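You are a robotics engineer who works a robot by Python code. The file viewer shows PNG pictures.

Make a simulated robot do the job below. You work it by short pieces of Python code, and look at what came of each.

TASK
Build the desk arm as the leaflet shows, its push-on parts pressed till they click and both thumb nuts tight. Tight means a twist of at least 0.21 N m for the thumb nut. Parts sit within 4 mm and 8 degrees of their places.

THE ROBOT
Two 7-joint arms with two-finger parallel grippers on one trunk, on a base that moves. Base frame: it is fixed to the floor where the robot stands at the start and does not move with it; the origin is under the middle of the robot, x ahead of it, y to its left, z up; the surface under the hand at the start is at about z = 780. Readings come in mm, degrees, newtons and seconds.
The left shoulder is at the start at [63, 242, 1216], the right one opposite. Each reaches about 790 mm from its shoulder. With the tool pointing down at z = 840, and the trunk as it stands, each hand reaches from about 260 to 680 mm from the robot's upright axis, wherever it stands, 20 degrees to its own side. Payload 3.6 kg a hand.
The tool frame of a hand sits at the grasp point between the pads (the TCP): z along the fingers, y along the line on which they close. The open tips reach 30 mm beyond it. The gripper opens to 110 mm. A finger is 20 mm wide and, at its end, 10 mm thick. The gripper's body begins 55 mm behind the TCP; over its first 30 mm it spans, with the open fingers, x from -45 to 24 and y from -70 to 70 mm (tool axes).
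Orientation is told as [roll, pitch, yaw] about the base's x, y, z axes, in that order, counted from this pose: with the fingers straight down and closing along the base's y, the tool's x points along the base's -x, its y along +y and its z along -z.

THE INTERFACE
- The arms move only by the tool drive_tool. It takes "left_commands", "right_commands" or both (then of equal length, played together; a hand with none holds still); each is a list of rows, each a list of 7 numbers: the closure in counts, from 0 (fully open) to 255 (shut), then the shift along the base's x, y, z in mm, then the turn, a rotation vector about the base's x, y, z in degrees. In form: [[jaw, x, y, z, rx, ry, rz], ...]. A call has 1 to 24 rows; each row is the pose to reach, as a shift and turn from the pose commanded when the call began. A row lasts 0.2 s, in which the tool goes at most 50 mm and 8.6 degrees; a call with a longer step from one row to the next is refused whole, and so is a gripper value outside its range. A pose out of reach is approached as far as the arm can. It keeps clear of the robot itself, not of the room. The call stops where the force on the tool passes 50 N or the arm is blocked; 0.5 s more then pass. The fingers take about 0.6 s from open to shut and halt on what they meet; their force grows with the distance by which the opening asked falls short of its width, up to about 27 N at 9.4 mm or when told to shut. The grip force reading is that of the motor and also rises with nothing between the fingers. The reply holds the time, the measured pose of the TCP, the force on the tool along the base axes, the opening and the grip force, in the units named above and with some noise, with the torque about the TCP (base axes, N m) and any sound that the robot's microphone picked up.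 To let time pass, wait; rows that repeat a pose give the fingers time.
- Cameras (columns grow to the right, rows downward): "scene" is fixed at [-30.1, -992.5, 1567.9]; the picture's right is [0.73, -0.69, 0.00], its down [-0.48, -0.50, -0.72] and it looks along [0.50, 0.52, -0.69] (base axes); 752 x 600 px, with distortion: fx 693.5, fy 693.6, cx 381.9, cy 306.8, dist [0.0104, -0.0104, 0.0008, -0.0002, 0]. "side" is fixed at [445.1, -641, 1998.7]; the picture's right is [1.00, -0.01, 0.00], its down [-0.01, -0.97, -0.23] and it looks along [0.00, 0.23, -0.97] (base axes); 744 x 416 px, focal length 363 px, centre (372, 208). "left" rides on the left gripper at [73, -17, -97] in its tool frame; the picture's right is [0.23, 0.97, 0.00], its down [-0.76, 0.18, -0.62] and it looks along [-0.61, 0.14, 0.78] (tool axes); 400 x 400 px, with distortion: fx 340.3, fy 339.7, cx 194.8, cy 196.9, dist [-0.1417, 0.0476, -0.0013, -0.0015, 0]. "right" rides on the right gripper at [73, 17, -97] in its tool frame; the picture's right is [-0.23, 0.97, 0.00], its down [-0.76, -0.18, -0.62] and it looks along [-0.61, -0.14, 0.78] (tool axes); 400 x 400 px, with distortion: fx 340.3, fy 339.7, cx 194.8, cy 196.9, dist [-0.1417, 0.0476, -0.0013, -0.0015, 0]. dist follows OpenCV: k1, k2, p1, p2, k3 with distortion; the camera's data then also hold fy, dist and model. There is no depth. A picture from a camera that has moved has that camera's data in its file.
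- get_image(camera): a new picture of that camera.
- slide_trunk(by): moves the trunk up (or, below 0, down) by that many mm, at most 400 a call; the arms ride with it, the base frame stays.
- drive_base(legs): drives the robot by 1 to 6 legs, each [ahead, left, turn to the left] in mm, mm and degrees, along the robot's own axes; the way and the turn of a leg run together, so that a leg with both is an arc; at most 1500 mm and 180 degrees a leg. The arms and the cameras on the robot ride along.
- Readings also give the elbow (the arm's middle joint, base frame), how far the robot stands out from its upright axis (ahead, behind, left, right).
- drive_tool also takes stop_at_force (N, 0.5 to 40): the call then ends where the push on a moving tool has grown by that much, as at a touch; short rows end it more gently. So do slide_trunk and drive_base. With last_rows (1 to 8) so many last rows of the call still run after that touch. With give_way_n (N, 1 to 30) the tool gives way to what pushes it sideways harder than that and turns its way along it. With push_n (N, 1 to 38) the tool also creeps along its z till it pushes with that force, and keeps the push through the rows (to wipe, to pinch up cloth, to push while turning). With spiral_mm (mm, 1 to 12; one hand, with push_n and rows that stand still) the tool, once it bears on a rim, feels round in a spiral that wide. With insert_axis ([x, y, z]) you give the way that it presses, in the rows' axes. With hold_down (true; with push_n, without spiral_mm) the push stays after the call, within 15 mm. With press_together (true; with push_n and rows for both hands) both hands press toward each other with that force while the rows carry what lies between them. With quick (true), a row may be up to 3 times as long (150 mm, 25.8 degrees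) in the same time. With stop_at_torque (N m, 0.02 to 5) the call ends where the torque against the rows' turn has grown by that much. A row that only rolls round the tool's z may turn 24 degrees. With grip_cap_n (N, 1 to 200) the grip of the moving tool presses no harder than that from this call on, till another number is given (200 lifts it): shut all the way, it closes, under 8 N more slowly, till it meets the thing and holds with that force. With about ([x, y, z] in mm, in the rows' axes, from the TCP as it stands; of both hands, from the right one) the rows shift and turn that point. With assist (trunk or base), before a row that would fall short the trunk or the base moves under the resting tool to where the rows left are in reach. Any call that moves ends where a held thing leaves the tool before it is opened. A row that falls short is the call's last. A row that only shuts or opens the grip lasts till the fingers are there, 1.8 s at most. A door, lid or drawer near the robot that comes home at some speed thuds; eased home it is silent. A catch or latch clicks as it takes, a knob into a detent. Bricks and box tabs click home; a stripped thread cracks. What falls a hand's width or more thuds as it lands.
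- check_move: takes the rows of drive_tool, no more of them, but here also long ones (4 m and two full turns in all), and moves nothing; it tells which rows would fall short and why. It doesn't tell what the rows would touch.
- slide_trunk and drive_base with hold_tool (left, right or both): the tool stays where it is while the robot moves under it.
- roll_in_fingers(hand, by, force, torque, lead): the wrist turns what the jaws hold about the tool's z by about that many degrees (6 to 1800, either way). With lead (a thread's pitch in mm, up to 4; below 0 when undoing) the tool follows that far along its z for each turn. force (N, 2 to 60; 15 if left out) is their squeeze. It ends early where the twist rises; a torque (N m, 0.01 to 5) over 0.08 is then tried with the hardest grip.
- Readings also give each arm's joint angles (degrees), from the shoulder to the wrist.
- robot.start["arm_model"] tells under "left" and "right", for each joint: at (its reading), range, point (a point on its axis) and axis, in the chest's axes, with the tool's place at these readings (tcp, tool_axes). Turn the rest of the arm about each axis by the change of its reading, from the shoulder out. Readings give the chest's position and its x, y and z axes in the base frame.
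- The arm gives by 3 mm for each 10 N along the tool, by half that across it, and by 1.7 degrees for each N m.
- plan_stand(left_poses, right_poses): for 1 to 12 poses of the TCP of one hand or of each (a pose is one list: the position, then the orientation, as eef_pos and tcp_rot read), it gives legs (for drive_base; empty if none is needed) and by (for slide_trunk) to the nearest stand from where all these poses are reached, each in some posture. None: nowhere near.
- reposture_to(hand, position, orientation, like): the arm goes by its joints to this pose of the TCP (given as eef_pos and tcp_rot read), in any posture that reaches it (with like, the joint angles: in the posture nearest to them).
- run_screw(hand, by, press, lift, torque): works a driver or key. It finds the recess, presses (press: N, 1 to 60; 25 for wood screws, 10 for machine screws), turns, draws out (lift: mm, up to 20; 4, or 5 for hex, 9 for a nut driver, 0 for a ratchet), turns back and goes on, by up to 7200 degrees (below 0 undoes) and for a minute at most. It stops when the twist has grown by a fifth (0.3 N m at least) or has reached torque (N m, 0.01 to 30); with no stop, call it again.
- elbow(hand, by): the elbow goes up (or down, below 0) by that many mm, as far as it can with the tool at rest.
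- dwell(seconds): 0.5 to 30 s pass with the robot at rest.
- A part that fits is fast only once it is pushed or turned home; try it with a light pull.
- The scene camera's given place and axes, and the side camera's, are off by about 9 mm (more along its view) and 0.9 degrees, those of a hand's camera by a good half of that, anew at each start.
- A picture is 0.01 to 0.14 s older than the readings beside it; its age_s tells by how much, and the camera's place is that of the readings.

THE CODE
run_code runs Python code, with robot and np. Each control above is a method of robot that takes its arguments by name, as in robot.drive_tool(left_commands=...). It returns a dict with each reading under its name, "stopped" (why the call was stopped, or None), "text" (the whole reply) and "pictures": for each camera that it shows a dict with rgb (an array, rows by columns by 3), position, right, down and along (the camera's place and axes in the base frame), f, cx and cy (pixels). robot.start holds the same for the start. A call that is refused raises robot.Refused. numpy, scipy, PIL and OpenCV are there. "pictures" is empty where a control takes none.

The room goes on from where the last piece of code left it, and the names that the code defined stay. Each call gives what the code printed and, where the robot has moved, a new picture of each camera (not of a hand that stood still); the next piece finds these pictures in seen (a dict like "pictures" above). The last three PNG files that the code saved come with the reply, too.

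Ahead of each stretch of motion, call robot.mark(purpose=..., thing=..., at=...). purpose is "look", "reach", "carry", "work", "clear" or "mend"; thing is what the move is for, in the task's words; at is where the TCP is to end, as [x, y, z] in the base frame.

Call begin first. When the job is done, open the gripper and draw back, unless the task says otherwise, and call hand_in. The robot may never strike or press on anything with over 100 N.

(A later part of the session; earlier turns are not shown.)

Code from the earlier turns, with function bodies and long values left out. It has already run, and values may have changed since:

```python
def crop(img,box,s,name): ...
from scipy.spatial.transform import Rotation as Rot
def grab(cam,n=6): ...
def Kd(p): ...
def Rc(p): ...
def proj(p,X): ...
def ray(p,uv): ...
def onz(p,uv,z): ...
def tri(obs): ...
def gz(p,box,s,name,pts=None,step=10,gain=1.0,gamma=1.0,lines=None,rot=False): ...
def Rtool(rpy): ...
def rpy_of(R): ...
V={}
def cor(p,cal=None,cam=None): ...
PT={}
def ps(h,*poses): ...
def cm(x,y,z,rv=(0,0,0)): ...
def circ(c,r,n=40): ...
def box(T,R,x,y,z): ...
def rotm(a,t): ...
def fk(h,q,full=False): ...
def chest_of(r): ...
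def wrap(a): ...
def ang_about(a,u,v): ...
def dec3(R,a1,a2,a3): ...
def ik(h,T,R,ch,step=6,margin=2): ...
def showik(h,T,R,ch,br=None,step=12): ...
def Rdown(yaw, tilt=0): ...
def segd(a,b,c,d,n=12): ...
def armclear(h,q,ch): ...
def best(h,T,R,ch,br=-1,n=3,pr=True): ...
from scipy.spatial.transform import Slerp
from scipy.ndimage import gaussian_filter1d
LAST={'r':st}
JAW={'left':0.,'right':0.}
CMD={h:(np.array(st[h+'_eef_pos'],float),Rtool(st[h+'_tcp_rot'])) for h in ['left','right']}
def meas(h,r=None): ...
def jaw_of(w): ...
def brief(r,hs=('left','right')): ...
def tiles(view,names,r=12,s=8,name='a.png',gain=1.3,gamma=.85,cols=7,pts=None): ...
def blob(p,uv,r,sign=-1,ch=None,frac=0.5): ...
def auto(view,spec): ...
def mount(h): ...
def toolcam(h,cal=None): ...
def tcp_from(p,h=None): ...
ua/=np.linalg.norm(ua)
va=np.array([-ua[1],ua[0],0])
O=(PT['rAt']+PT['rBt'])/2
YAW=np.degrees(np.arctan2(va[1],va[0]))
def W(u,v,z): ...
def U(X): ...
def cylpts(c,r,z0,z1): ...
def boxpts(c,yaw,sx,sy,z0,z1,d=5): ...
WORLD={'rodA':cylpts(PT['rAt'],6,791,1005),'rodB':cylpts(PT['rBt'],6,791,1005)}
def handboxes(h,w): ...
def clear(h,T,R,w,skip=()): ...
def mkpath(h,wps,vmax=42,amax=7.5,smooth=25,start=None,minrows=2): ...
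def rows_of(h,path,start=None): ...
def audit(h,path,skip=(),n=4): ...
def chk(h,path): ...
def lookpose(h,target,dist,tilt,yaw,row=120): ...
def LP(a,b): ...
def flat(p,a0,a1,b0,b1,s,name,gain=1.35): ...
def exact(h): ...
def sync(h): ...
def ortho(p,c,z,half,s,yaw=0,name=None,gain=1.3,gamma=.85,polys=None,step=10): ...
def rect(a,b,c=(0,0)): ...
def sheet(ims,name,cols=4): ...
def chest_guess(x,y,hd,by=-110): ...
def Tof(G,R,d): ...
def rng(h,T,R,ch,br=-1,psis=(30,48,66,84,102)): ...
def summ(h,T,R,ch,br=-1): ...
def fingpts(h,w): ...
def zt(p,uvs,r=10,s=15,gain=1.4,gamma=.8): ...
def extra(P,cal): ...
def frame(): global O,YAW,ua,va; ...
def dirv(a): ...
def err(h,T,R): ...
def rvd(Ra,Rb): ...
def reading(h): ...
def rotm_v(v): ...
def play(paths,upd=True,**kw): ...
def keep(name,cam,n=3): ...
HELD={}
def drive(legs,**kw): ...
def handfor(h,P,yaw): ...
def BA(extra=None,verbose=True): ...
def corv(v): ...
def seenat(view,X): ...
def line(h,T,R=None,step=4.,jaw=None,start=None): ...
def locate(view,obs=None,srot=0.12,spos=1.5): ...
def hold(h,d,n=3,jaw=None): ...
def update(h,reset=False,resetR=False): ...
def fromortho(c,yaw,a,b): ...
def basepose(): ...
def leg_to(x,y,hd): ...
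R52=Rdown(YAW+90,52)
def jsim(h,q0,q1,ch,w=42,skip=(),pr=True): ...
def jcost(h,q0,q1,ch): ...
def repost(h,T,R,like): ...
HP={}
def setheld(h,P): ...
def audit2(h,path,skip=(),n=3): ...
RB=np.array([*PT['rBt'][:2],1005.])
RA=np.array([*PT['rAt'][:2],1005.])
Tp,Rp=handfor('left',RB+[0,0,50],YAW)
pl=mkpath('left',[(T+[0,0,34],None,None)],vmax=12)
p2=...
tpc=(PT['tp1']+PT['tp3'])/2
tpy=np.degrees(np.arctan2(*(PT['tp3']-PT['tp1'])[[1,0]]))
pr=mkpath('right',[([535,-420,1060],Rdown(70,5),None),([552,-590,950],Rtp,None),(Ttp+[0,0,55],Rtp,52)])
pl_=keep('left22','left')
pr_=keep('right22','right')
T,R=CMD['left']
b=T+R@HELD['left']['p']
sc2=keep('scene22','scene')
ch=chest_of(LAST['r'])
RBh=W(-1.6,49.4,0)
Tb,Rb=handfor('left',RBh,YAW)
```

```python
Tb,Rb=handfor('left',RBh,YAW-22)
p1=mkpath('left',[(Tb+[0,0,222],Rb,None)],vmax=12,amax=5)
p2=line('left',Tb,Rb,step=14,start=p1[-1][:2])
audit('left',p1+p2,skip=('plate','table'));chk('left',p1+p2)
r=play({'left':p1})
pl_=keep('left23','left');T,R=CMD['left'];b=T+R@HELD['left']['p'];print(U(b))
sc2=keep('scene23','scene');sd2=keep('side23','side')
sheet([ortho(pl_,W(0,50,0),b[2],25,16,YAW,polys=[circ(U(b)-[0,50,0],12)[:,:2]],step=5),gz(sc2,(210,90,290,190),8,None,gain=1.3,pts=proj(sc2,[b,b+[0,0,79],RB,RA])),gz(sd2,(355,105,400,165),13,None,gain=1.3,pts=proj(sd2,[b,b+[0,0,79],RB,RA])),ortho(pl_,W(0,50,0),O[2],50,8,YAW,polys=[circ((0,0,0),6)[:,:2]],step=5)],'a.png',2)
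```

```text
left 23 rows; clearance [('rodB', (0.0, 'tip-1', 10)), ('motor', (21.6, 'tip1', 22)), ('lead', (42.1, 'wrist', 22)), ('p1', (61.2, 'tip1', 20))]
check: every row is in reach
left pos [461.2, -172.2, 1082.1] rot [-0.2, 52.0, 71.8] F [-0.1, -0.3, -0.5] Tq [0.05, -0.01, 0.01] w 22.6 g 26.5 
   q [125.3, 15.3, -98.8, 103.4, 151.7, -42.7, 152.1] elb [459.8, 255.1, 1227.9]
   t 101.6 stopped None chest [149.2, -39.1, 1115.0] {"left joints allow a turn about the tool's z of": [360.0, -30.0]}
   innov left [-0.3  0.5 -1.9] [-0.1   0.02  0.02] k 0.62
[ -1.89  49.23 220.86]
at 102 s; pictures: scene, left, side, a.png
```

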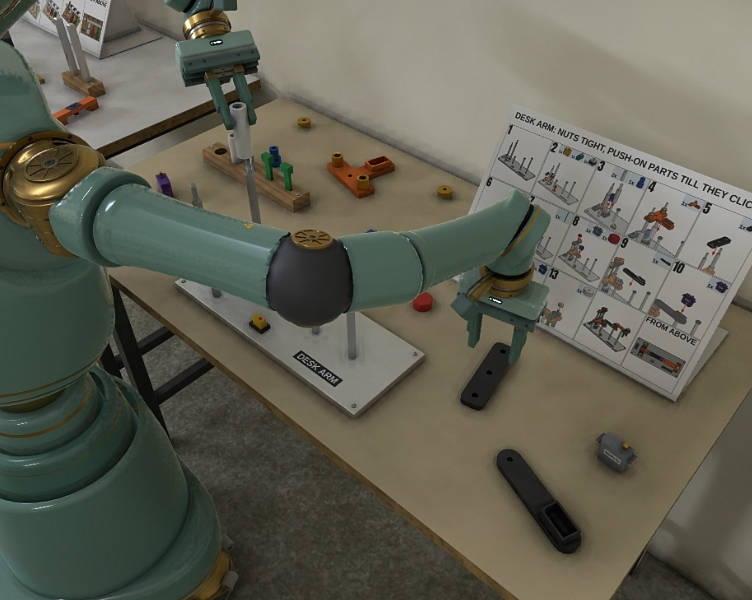

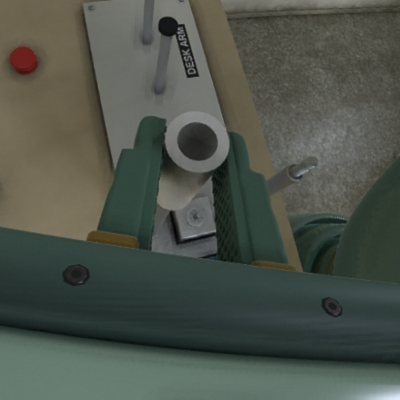

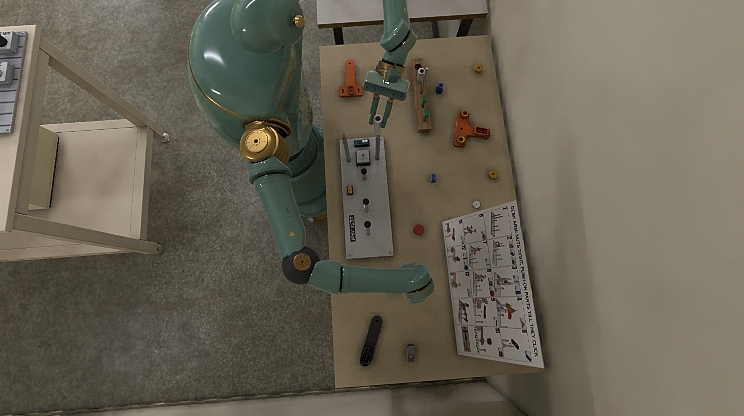

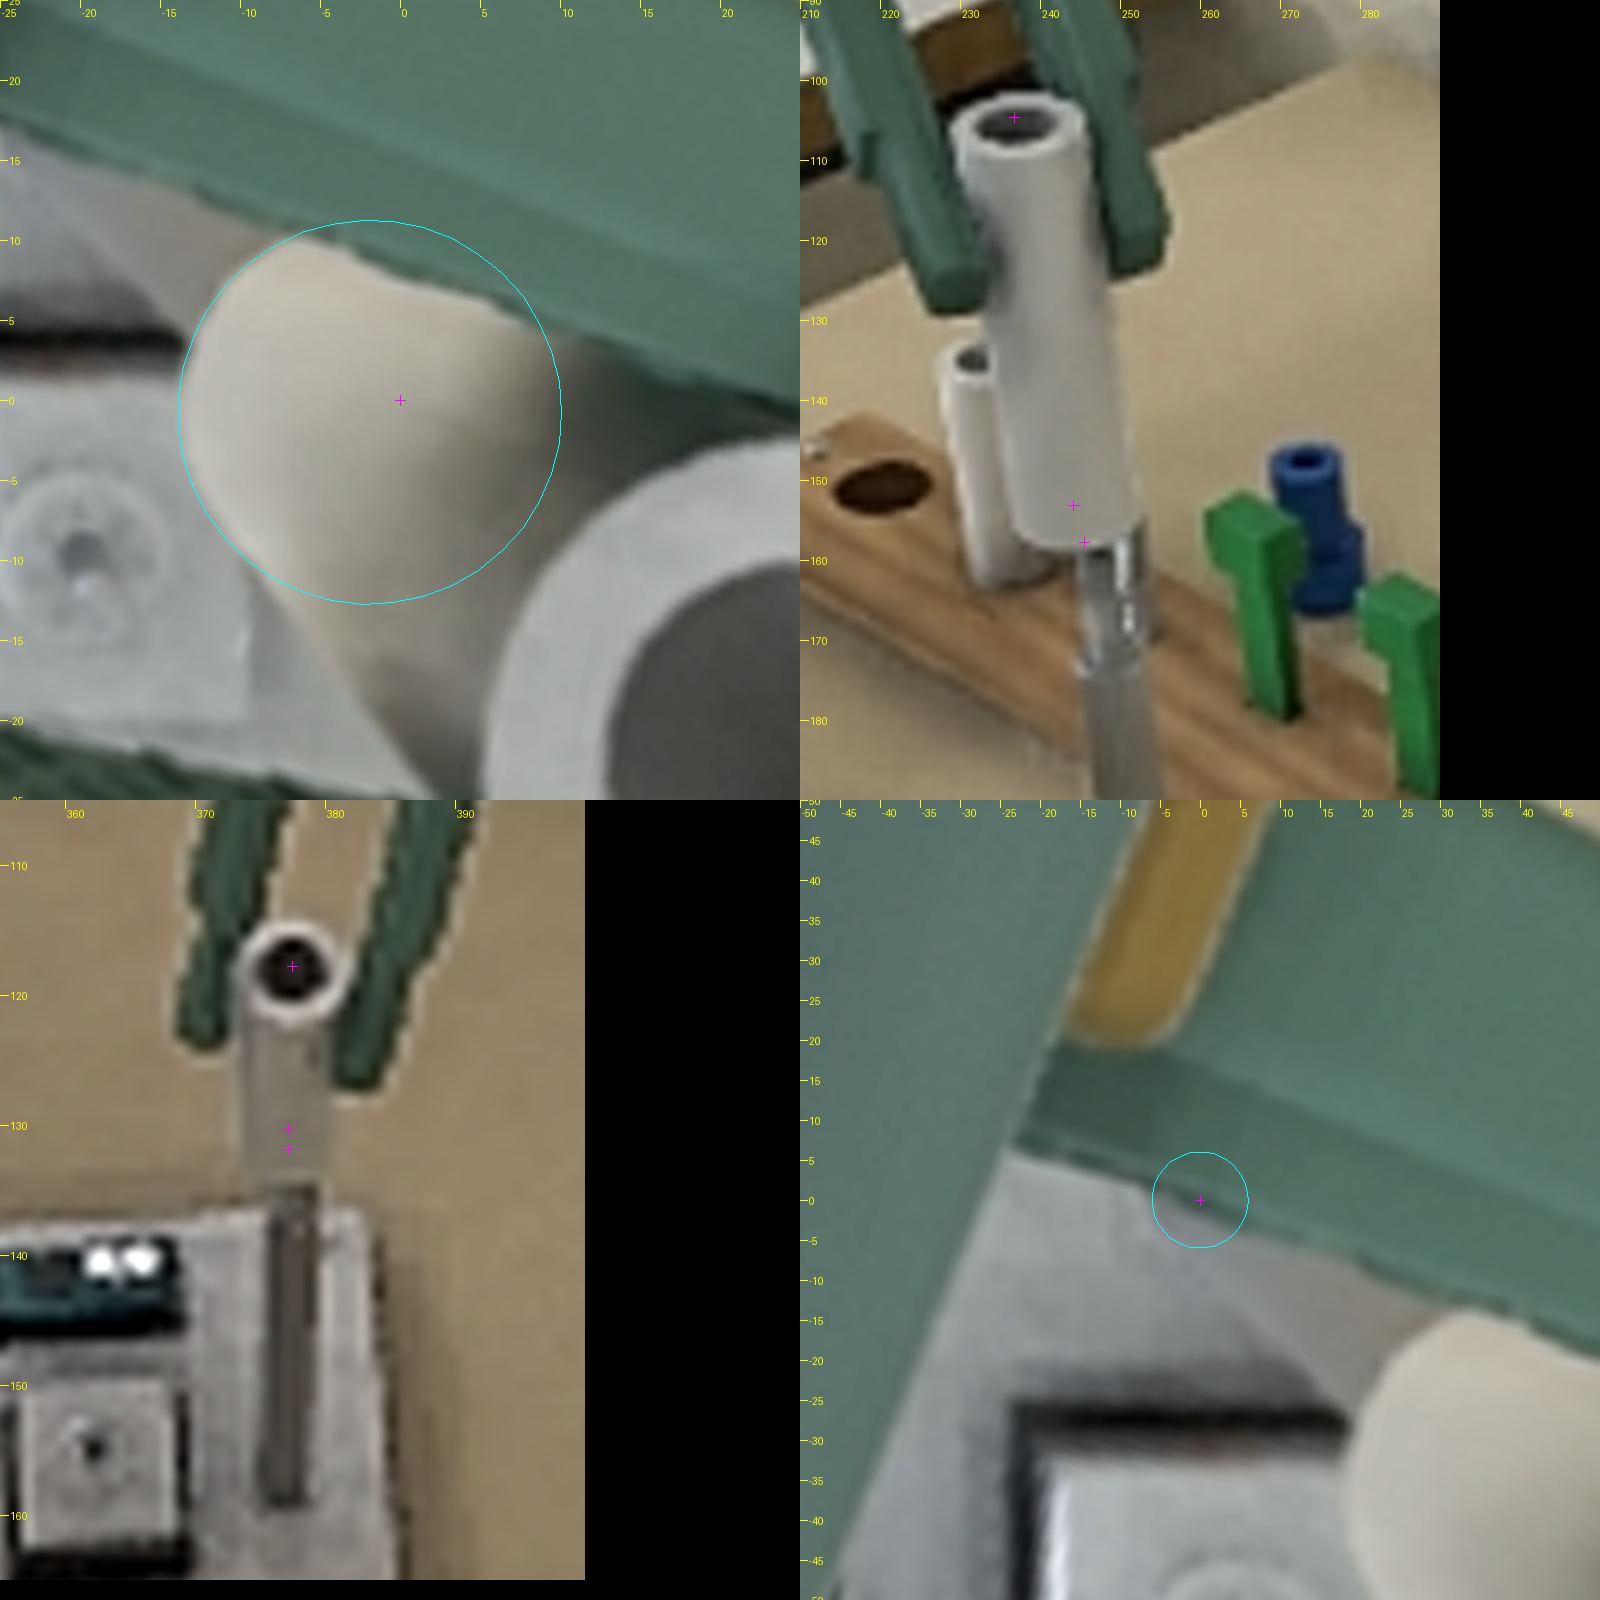

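```python
Tb,Rb=handfor('left',W(-1.2,49.9,0),YAW-22)
p=line('left',Tb+[0,0,215],Rb,step=6);p+=line('left',Tb+[0,0,12],Rb,step=14,start=p[-1][:2]);p+=line('left',Tb-[0,0,5],Rb,step=3,start=p[-1][:2])
print(len(p))
r=play({'left':p},stop_at_force=6)
T,R=reading('left');print(U(T+R@HELD['left']['p']))
```

```text
22
left pos [462.7, -172.6, 1051.3] rot [-0.5, 52.0, 71.7] F [1.3, -0.1, 0.4] Tq [-0.05, -0.05, 0.02] w 22.6 g 27.2 
   q [122.4, 15.1, -101.0, 104.8, 147.7, -39.0, 150.6] elb [465.0, 252.6, 1213.8]
   t 103.8 stopped stopped in row 4 (left hand): the force on the tool changed by as much as was asked; the commanded pose now lies on the row's line, as far along as the tool got chest [149.0, -39.0, 1114.9] {"left joints allow a turn about the tool's z of": [360.0, -30.0], 'stopped in row 4 (left hand)': "the force on the tool changed by as much as was asked; the commanded pose now lies on the row's line, as far along as the tool got"}
   innov left [  0.3   0.3 193.8] [-0.13 -0.07  0.11] k 1.00
[ -1.33  50.32 188.87]
at 104 s; pictures: scene, left, side
```

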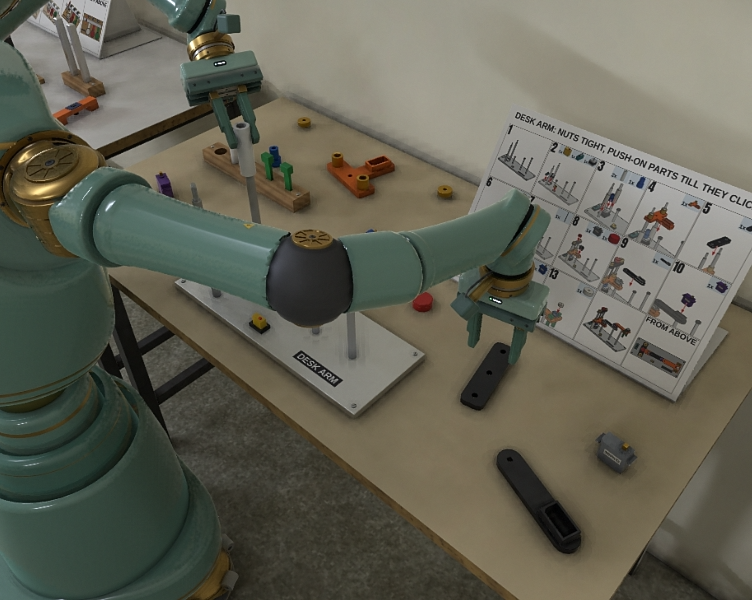

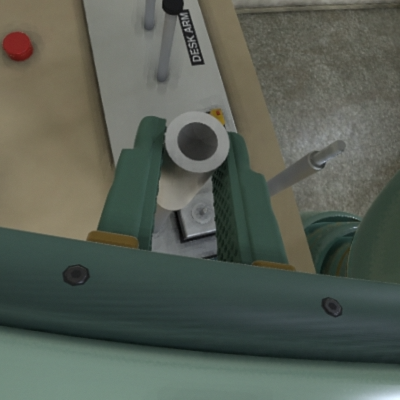

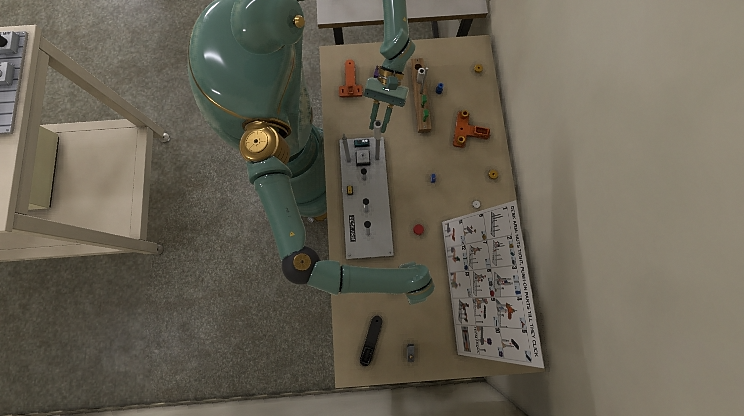

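```python
pl_=keep('left24','left');T,R=CMD['left'];b=T+R@HELD['left']['p'];print(U(b))
sc2=keep('scene24','scene',8);sd2=keep('side24','side',8)
def cyl_lines(p,c,r,z0,z1):
    c=np.array(c,float);d=c-p['position'];n=np.array([-d[1],d[0],0]);n/=np.linalg.norm(n)
    return [proj(p,[[*(c+s*r*n)[:2],z] for z in np.linspace(z0,z1,5)]) for s in(1,-1)]
sheet([gz(sc2,(225,115,275,205),9,None,gain=1.3,lines=cyl_lines(sc2,b,12,b[2],b[2]+79)+cyl_lines(sc2,RB,6,920,978)),gz(pl_,(130,100,270,260),5,None,gain=1.3,lines=cyl_lines(pl_,RB,6,791,978)+[proj(pl_,circ(b,12)),proj(pl_,circ(b+[0,0,79],12))]),gz(pl_,(250,120,370,220),6.5,None,gain=1.3,lines=cyl_lines(pl_,RA,6,900,978)+[proj(pl_,circ((RA[0],RA[1],978),6))],pts=proj(pl_,[RA])),gz(sd2,(362,112,392,162),16,None,gain=1.3,lines=cyl_lines(sd2,RB,6,791,978)+[proj(sd2,circ(b,12))])],'a.png',2)
```

```text
[ -1.42  50.27 188.7 ]
at 104 s; pictures: a.png
```

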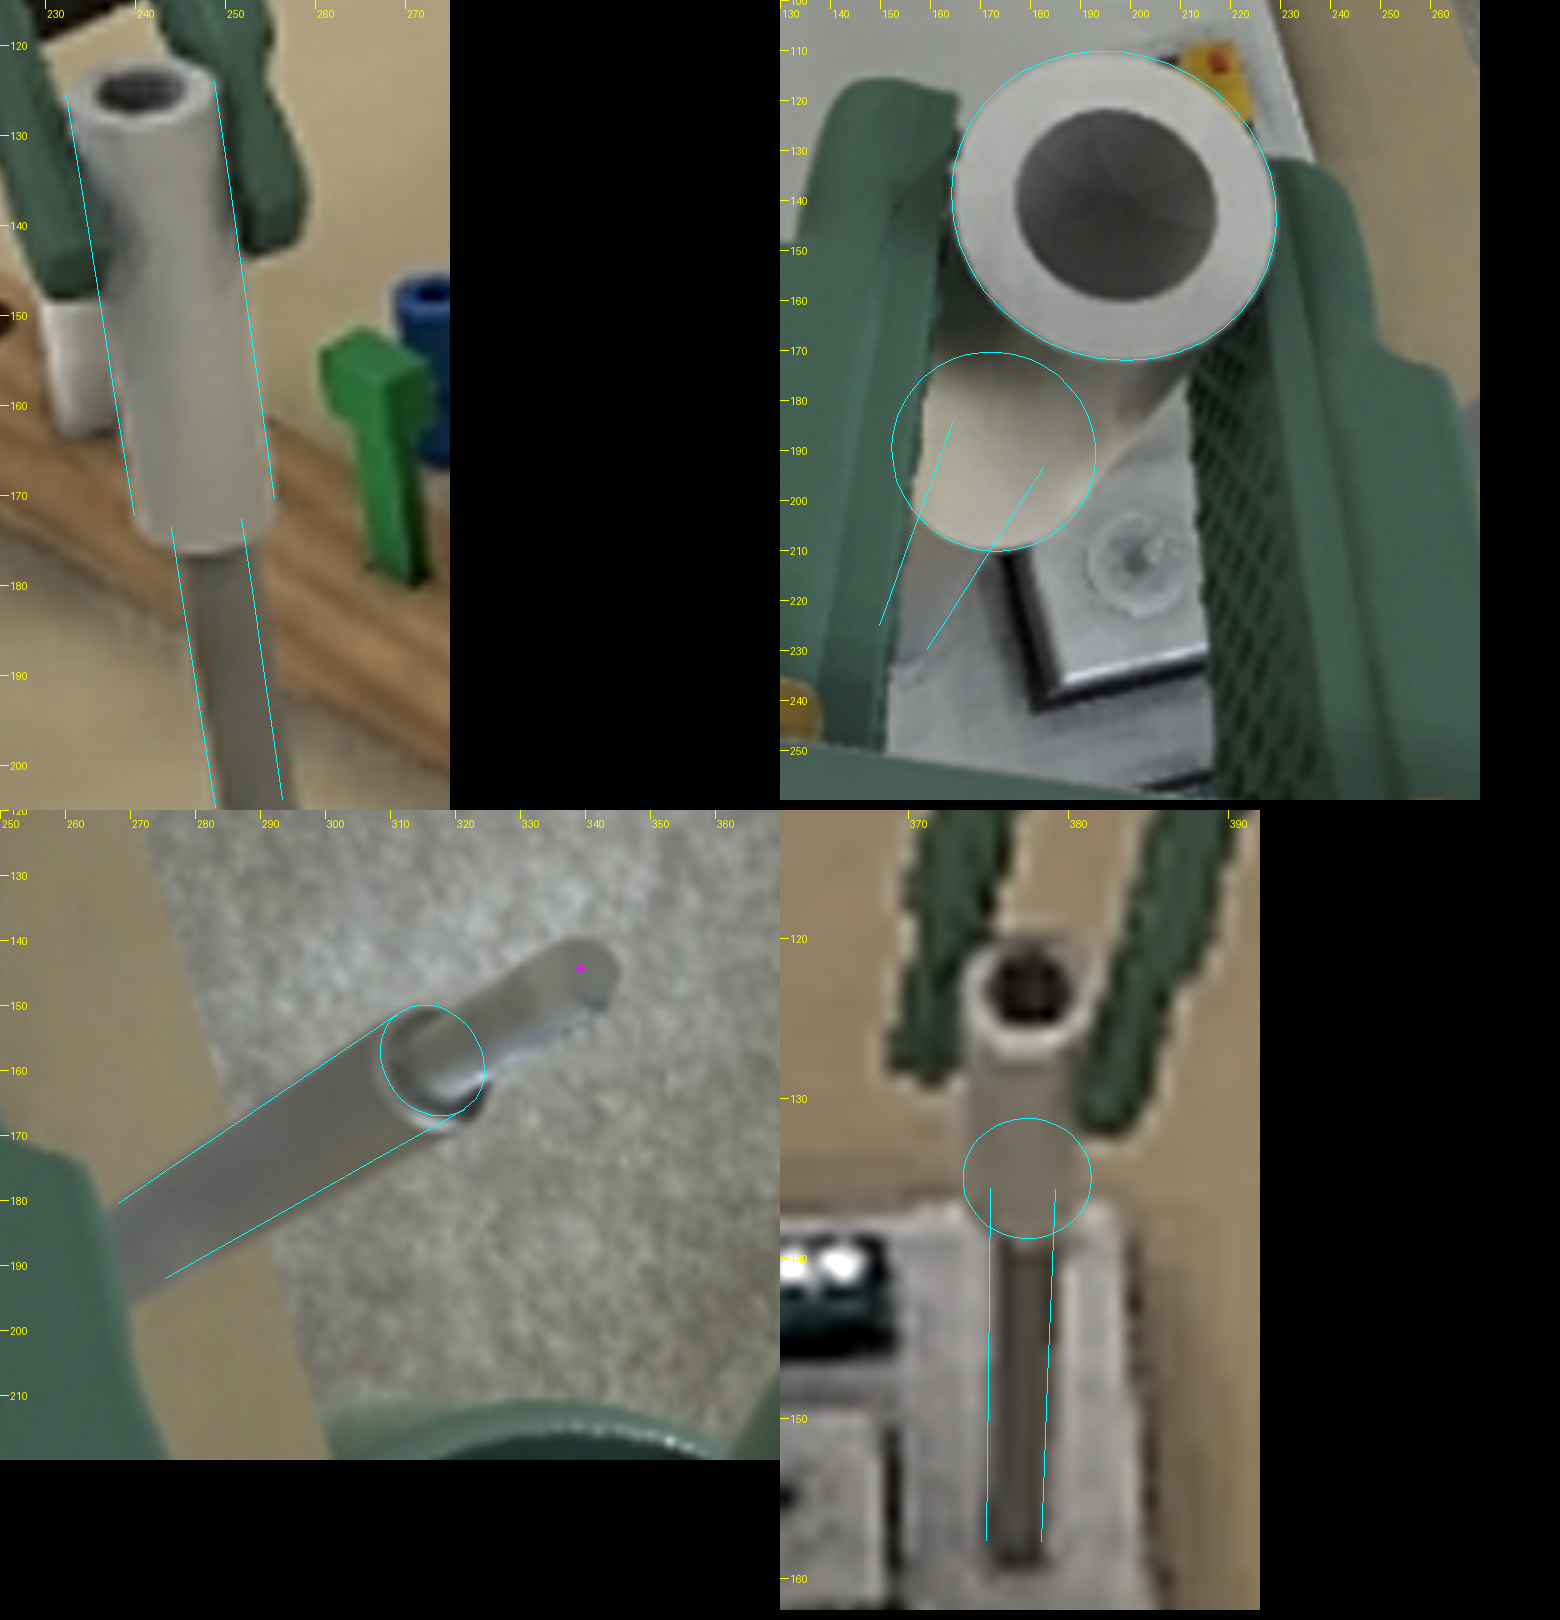

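```python
T,R=CMD['left'];T1=T+1.2*ua+0.1*va
Tb=T1-[0,0,188.7]
p=[(T1+[0,0,.5],R,255),(T1,R,255)];p+=line('left',T1-[0,0,8],R,step=3,start=(T1,R));p+=line('left',Tb+[0,0,10],R,step=14,start=p[-1][:2]);p+=line('left',Tb-[0,0,5],R,step=3,start=p[-1][:2])
print(len(p))
r=play({'left':p},stop_at_force=6)
T,R=reading('left');print(U(T+R@HELD['left']['p']))
```

```text
23
left pos [461.8, -171.9, 866.4] rot [-0.2, 52.0, 72.0] F [2.2, -1.5, -0.9] Tq [0.0, -0.02, 0.01] w 22.6 g 26.4 
   q [101.4, 11.4, -112.6, 100.4, 129.5, -24.8, 138.7] elb [482.8, 236.6, 1093.1]
   t 113.1 stopped stopped in row 23 (left hand): the force on the tool changed by as much as was asked; the commanded pose now lies on the row's line, as far along as the tool got chest [149.4, -39.2, 1114.9] {"left joints allow a turn about the tool's z of": [340.0, -60.0], 'stopped in row 23 (left hand)': "the force on the tool changed by as much as was asked; the commanded pose now lies on the row's line, as far along as the tool got"}
   innov left [-1.1  1.4  8.3] [-0.01  0.07  0.12] k 1.00
[-1.31 49.57  3.06]
at 113 s; pictures: scene, left, side
```

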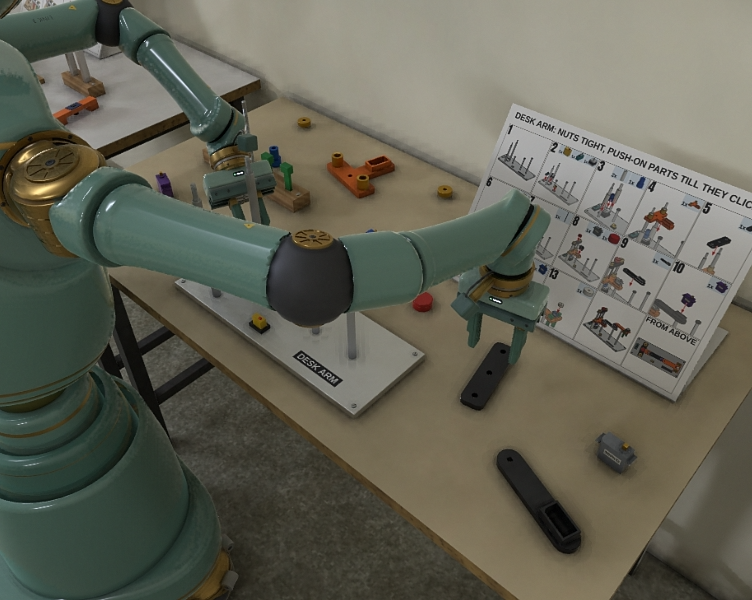

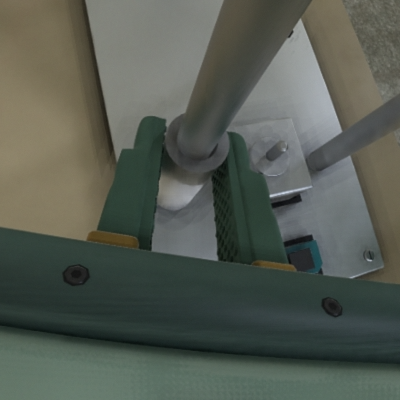

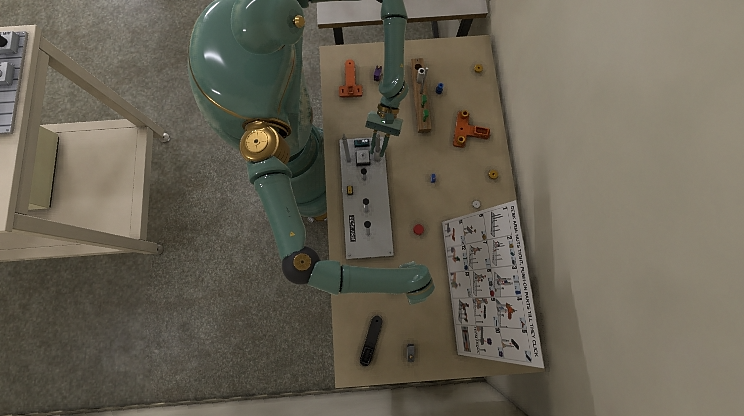

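```python
HP.pop('left');SL=81.
WORLD['spB']=cylpts(W(0,50.3,0),12,791,791+SL)
u2=blob(cor(V['left21']),(214,22),30,-1);print(u2,onz(cor(V['left21']),u2,PT['sp2'][2]),PT['sp2'])
G2=onz(cor(V['left21']),u2,PT['sp2'][2])[0]-[0,0,20];Ts=Tof(G2,R52,18)
T,R=CMD['left']
pl=hold('left',[0,0,0],2,jaw_of(34));JAW['left']=jaw_of(34)
pl+=mkpath('left',[(T-55*R[:,2],None,None),([500,20,915],Rdown(84,52),40),([560,150,905],R52,None),(Ts-42*ua+[0,0,18],R52,None),(Ts,R52,40)],smooth=14,vmax=36)
audit('left',pl,skip=('plate','table'),n=6);chk('left',pl)
```

```text
[214.97  21.91] [[613.82 105.77 866.62]] [613.69 103.04 866.62]
left 17 rows; clearance [('spB', (3.7, 'tip-1', 0)), ('sp2', (7.3, 'tip1', 16)), ('rodB', (10.8, 'tip1', 0)), ('motor', (15.5, 'tip1', 0)), ('rack', (24.4, 'tip1', 16)), ('lead', (36.3, 'tip1', 16))]
check: every row is in reach
at 113 s; pictures: scene, side
```

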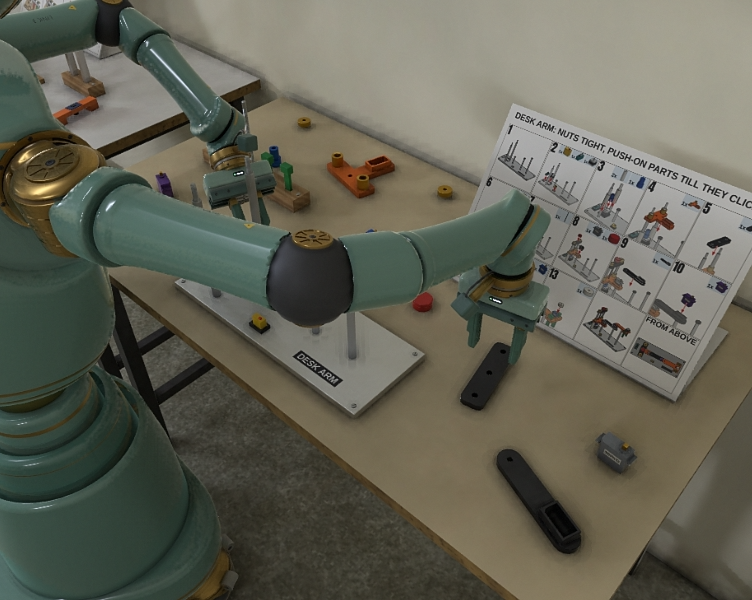

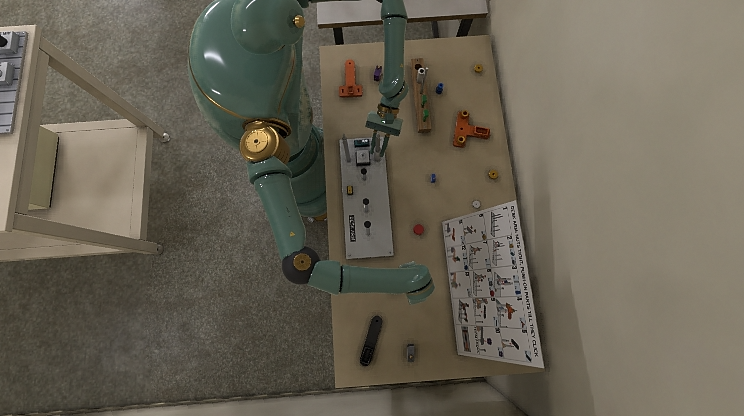

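```python
robot.mark(purpose='clear',thing='first spacer',at=pl[5][0].round().tolist())
r=play({'left':pl[:5]},upd=False)
robot.mark(purpose='reach',thing='second spacer',at=Ts.round().tolist())
r=play({'left':pl[5:]})
pl_=keep('left25','left');T,R=CMD['left']
sheet([ortho(pl_,T+18*R[:,2],PT['sp2'][2],25,16,YAW,polys=[circ((0,0,0),12)[:,:2]],step=5),ortho(pl_,PT['coup'],PT['coup'][2],25,16,YAW,step=5)],'a.png',2);print((T+18*R[:,2]),PT['coup'])
```

```text
left pos [477.0, -109.5, 900.5] rot [-0.2, 51.9, 73.5] F [-0.8, -0.9, -0.2] Tq [0.0, -0.01, -0.01] w 35.3 g 0.1 
   q [105.1, 24.0, -110.3, 108.5, 132.8, -30.4, 138.2] elb [466.3, 304.9, 1114.2]
   t 115.1 stopped None chest [149.0, -38.9, 1115.0] {"left joints allow a turn about the tool's z of": [340.0, -60.0]}
left pos [613.5, 115.9, 856.7] rot [-0.2, 52.0, 93.7] F [-0.1, 0.6, 0.2] Tq [-0.02, 0.01, 0.0] w 39.2 g 0.0 
   q [91.1, 52.2, -98.9, 92.5, 147.6, -50.1, 119.1] elb [382.1, 427.8, 1064.6]
   t 117.9 stopped None chest [149.1, -38.9, 1115.0] {"left joints allow a turn about the tool's z of": [320.0, -60.0]}
   innov left [ 0.8 -2.7 -1.4] [ 0.01 -0.08 -0.2 ] k 0.67
[614.35 103.96 845.71] [686.6   75.52 820.34]
at 118 s; pictures: scene, left, side, a.png
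```

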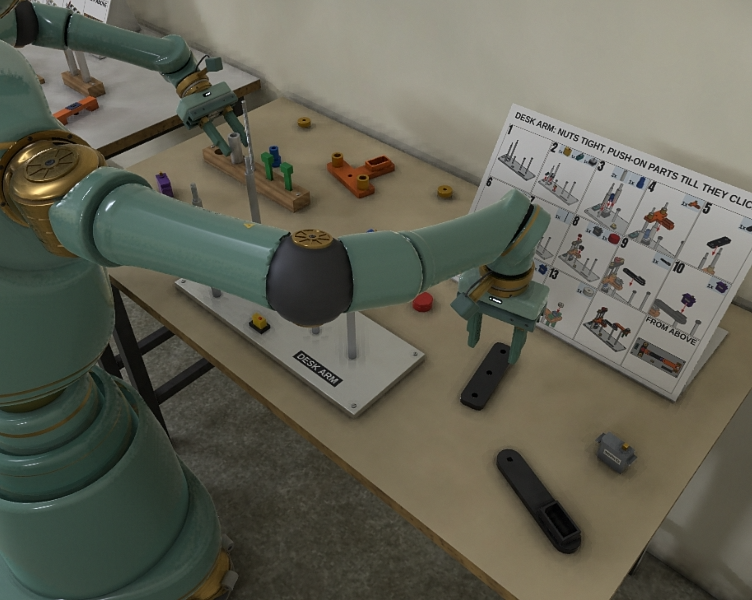

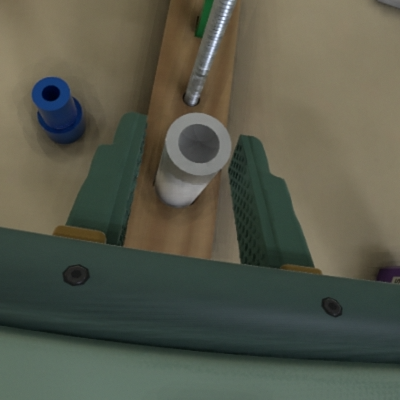

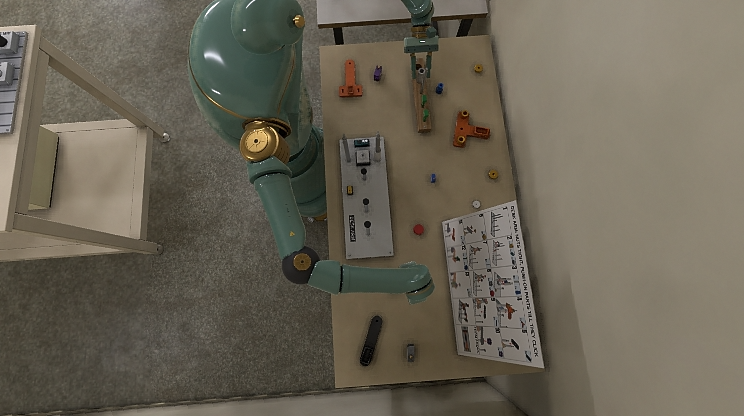

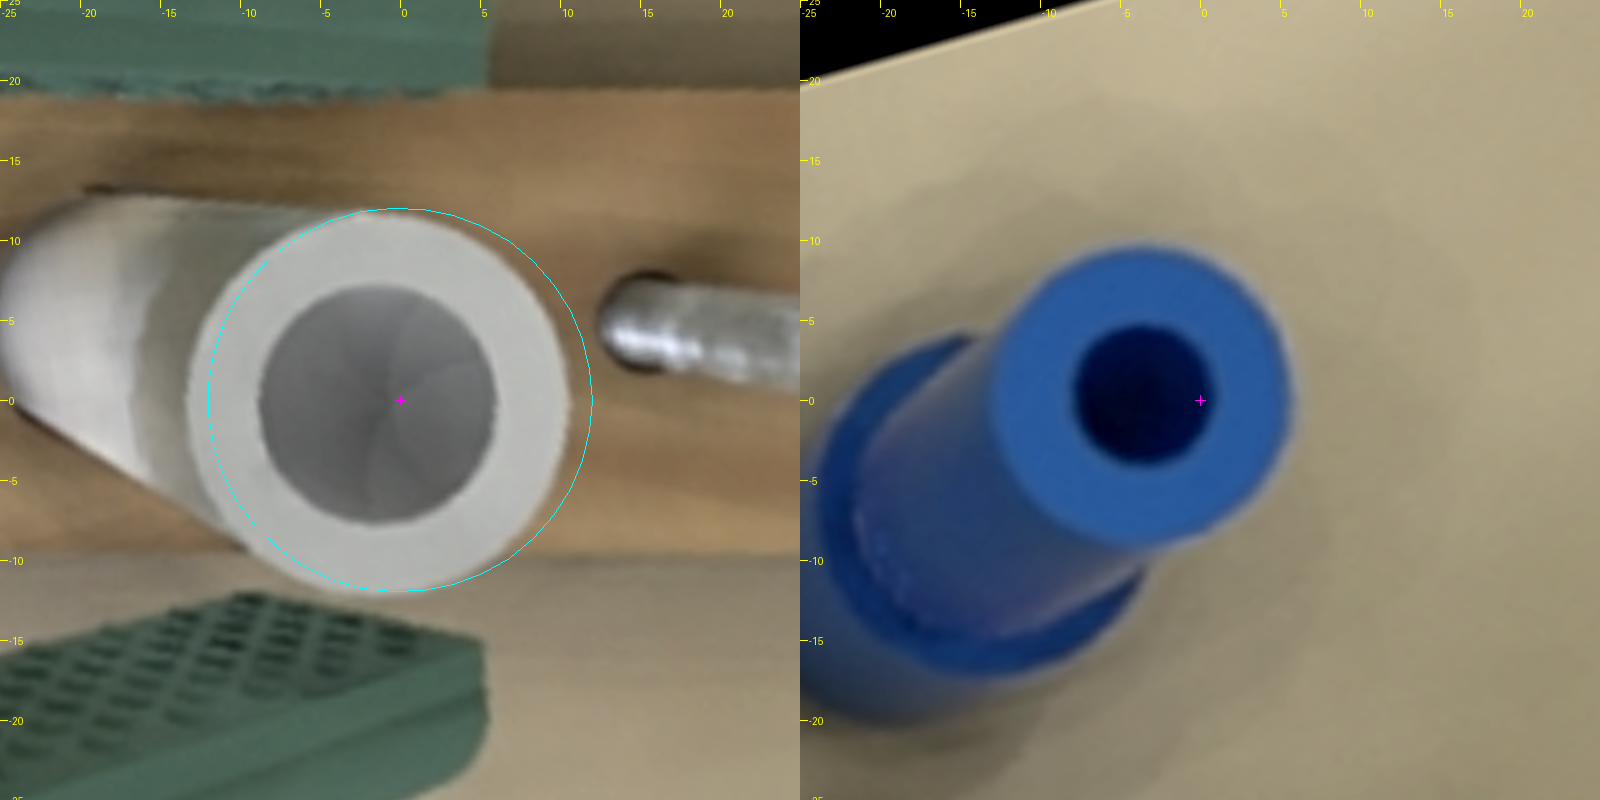

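```python
T,R=CMD['left']
r=play({'left':hold('left',-0.25*va,3,255)},upd=False)
T,R=CMD['left'];G=T+18*R[:,2];top=np.array([G[0],G[1],PT['sp2'][2]])-1.4*ua
HELD['left']=dict(R=R.T@rotm([0,0,1],np.radians(YAW)),p=R.T@(top-[0,0,SL]-T))
spp=cylpts((0,0),12,0,SL);setheld('left',spp);WORLD.pop('sp2')
Tb,Rb=handfor('left',W(-0.2,-49.8,0),YAW-36)
pl=mkpath('left',[(T+[0,0,34],None,None)],vmax=12)
p2=mkpath('left',[(T+[-25,0,100],None,None),([500,20,1060],Rdown(75,52),None),(Tb-50*Rb[:,2]*[1,1,0]+[0,0,245],Rb,None),(Tb+[0,0,240],Rb,None),(Tb+[0,0,222],Rb,None)],start=pl[-1][:2],smooth=12)
audit2('left',pl+p2,skip=('rack','table'));chk('left',pl+p2+line('left',Tb,Rb,step=40,start=p2[-1][:2]))
print([(round(d,1),a,b) for dz in (0,60,120) for d,a,b in clear('left',Tb+[0,0,dz],Rb,34,('plate','table','rodA'))[:2]])
pl_=keep('left26','left')
sheet([ortho(pl_,top,top[2],25,16,YAW,polys=[circ((0,0,0),12)[:,:2]],step=5)],'a.png',2)
```

```text
left pos [612.5, 118.9, 856.5] rot [-0.2, 52.0, 93.7] F [-0.7, 0.2, 0.3] Tq [0.0, 0.01, 0.02] w 22.7 g 26.5 
   q [91.1, 52.5, -98.8, 92.6, 147.5, -50.1, 119.0] elb [380.6, 430.0, 1065.3]
   t 118.8 stopped None chest [149.1, -39.0, 1115.0] {'left_mean force': [0.1, 0.54, 0.15], 'right_mean force': [0.24, 0.16, -0.03], "left joints allow a turn about the tool's z of": [320.0, -60.0]}
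left 20 rows; clearance [('lead', (30.0, 'tip-1', 7)), ('rodA', (53.5, 'tip-1', 19)), ('coup', (57.7, 'tip-1', 0)), ('green1', (77.4, 'tip-1', 0))]
   held [('rodA', (10.1, 19)), ('lead', (35.1, 0)), ('coup', (55.3, 0))]
check: every row is in reach
[(np.float64(14.8), 'fing-1', 'motor'), (np.float64(15.9), 'tip-1', 'motor'), (np.float64(16.4), 'body', 'rodB'), (np.float64(37.3), 'flange', 'rodB'), (np.float64(17.4), 'body', 'rodB'), (np.float64(41.3), 'fing-1', 'rodB')]
at 119 s; pictures: scene, left, side, a.png
```

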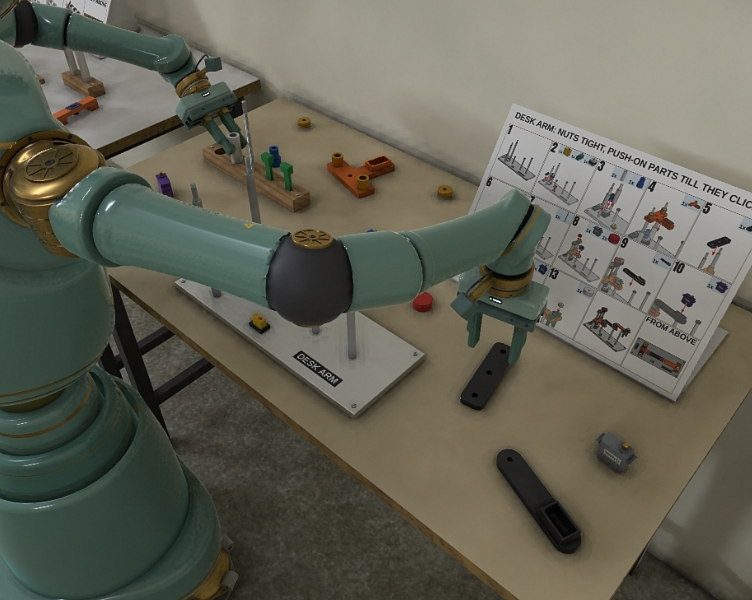

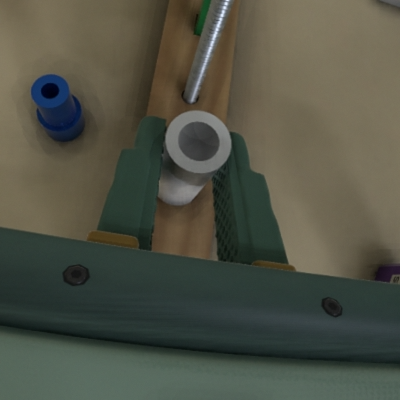

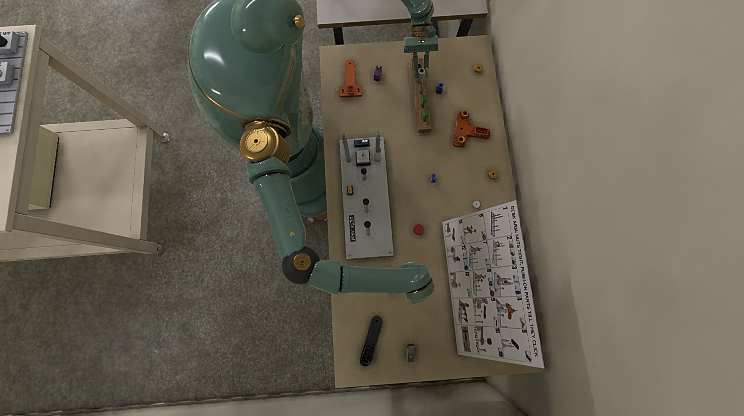

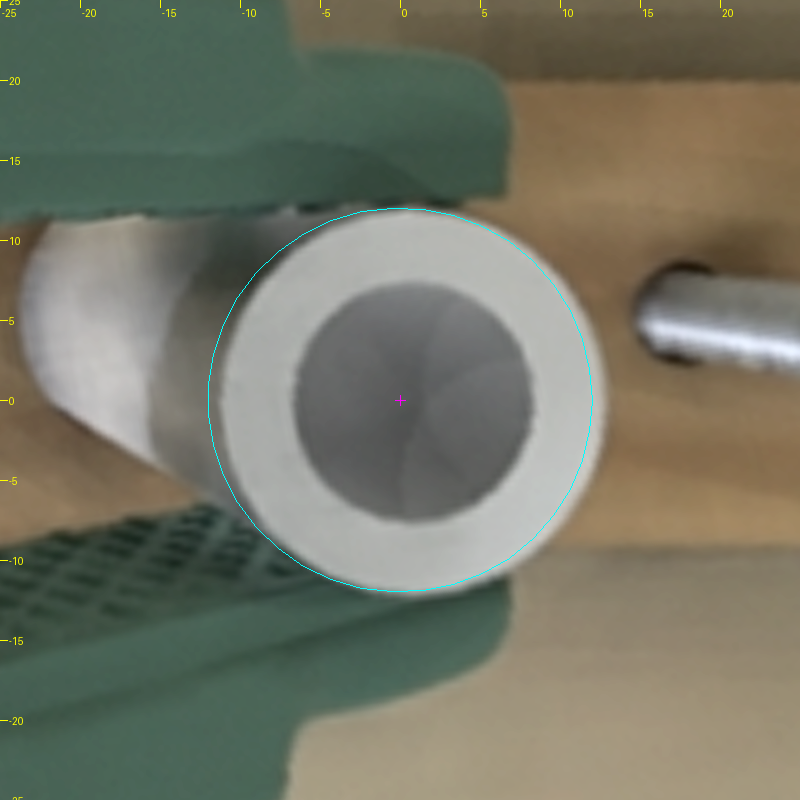

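```python
def mkpath(h,wps,vmax=42,amax=7.5,smooth=25,start=None,minrows=2,soft=True):
    T0,R0_=start or CMD[h];P=[np.array(T0)];Rs=[R0_];J=[JAW[h]]
    for T,R,w in wps:
        P.append(np.array(T,float));Rs.append(Rs[-1] if R is None else R);J.append(J[-1] if w is None else jaw_of(w))
    rr=Rot.from_matrix(np.array(Rs));P=np.array(P)
    seg=[max(np.linalg.norm(P[i+1]-P[i]),np.degrees((rr[i+1]*rr[i].inv()).magnitude())*vmax/amax,1e-3) for i in range(len(P)-1)]
    k=np.r_[0,np.cumsum(seg)];n=max(int(k[-1]),20);s=np.linspace(0,k[-1],n)
    q=Slerp(k,rr)(s).as_quat()
    for i in range(1,n):
        if q[i]@q[i-1]<0:q[i]*=-1
    D=np.c_[np.array([np.interp(s,k,P[:,i]) for i in range(3)]).T,q,np.interp(s,k,J)]
    if smooth and len(wps)>1:
        E=np.vstack([2*D[0]-D[:0:-1],D,2*D[-1]-D[-2::-1]]);D=gaussian_filter1d(E,min(smooth*n/k[-1],n/5),axis=0)[n-1:2*n-1]
    tail=[.75,.5,.27,.11,.03] if soft else [.7]
    for N in range(minrows,200):
        v=np.minimum(1,(np.arange(N)+1)/2.5);m=min(N-1,len(tail));v[N-m:]=np.minimum(v[N-m:],tail[len(tail)-m:])
        if v.sum()*vmax>=k[-1]: break
    t=np.cumsum(v)/v.sum()*k[-1]
    out=np.array([np.interp(t,s,D[:,i]) for i in range(8)]).T
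    return [(o[:3],Rot.from_quat(o[3:7]).as_matrix(),float(np.clip(o[7],0,255))) for o in out]
T,R=CMD['left'];top=top+0.85*ua
HELD['left']['p']=R.T@(top-[0,0,SL]-T);setheld('left',spp)
Tb,Rb=handfor('left',W(-0.2,-49.8,0),YAW-36)
pl=mkpath('left',[(T+[0,0,34],None,None)],vmax=14,soft=False)
p2=mkpath('left',[(T+[-25,0,100],None,None),([500,20,1060],Rdown(75,52),None),(Tb-50*Rb[:,2]*[1,1,0]+[0,0,245],Rb,None),(Tb+[0,0,240],Rb,None),(Tb+[0,0,222],Rb,None)],start=pl[-1][:2],smooth=12)
robot.mark(purpose='carry',thing='second spacer',at=Tb.round().tolist())
r=play({'left':pl+p2})
if not r['stopped']:
    r=play({'left':line('left',Tb+[0,0,190],Rb,step=5)},stop_at_force=5)
pl_=keep('left27','left');T,R=CMD['left'];b=T+R@HELD['left']['p'];print(U(b))
sc2=keep('scene27','scene',8);sd2=keep('side27','side',8)
RA=W(0,-50,214);RB=W(0,50,214)
sheet([gz(sc2,(170,140,220,230),9,None,gain=1.3,lines=cyl_lines(sc2,b,12,b[2],b[2]+SL)+cyl_lines(sc2,RA,6.5,920,978)),gz(pl_,(130,100,270,260),5,None,gain=1.3,lines=cyl_lines(pl_,RA,6.5,791,978)+[proj(pl_,circ(b,12)),proj(pl_,circ(b+[0,0,SL],12))]),gz(pl_,(0,100,130,260),5,None,gain=1.3,lines=cyl_lines(pl_,RB,6.5,900,978)+[proj(pl_,circ((RB[0],RB[1],978),6.5))],pts=proj(pl_,[RB])),gz(sd2,(330,115,360,165),16,None,gain=1.3,lines=cyl_lines(sd2,RA,6.5,791,978)+[proj(sd2,circ(b,12))])],'a.png',2)
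```

```text
left pos [365.8, -181.5, 1087.6] rot [-0.1, 51.8, 58.1] F [0.1, -0.5, -1.3] Tq [-0.05, -0.01, -0.01] w 22.7 g 27.1 
   q [123.5, 11.5, -91.9, 111.3, 150.6, -45.3, 154.1] elb [460.0, 233.8, 1221.1]
   t 123.4 stopped None chest [150.7, -39.3, 1116.3] {"left joints allow a turn about the tool's z of": [360.0, -30.0]}
   innov left [0.3 1.2 2.6] [0.14 0.01 0.22] k 0.62
left pos [365.4, -183.7, 1052.5] rot [0.0, 51.9, 57.7] F [-1.0, 0.0, -0.2] Tq [0.0, 0.0, 0.01] w 22.7 g 27.1 
   q [120.1, 10.7, -95.2, 112.6, 145.8, -41.6, 152.0] elb [467.2, 227.6, 1201.9]
   t 125.2 stopped None chest [150.8, -39.3, 1116.3] {"left joints allow a turn about the tool's z of": [360.0, -30.0]}
   innov left [-0.6 -0.3 -1.5] [ 0.12  0.04 -0.29] k 0.62
[ -0.17 -50.21 189.09]
at 125 s; pictures: scene, left, side, a.png
```

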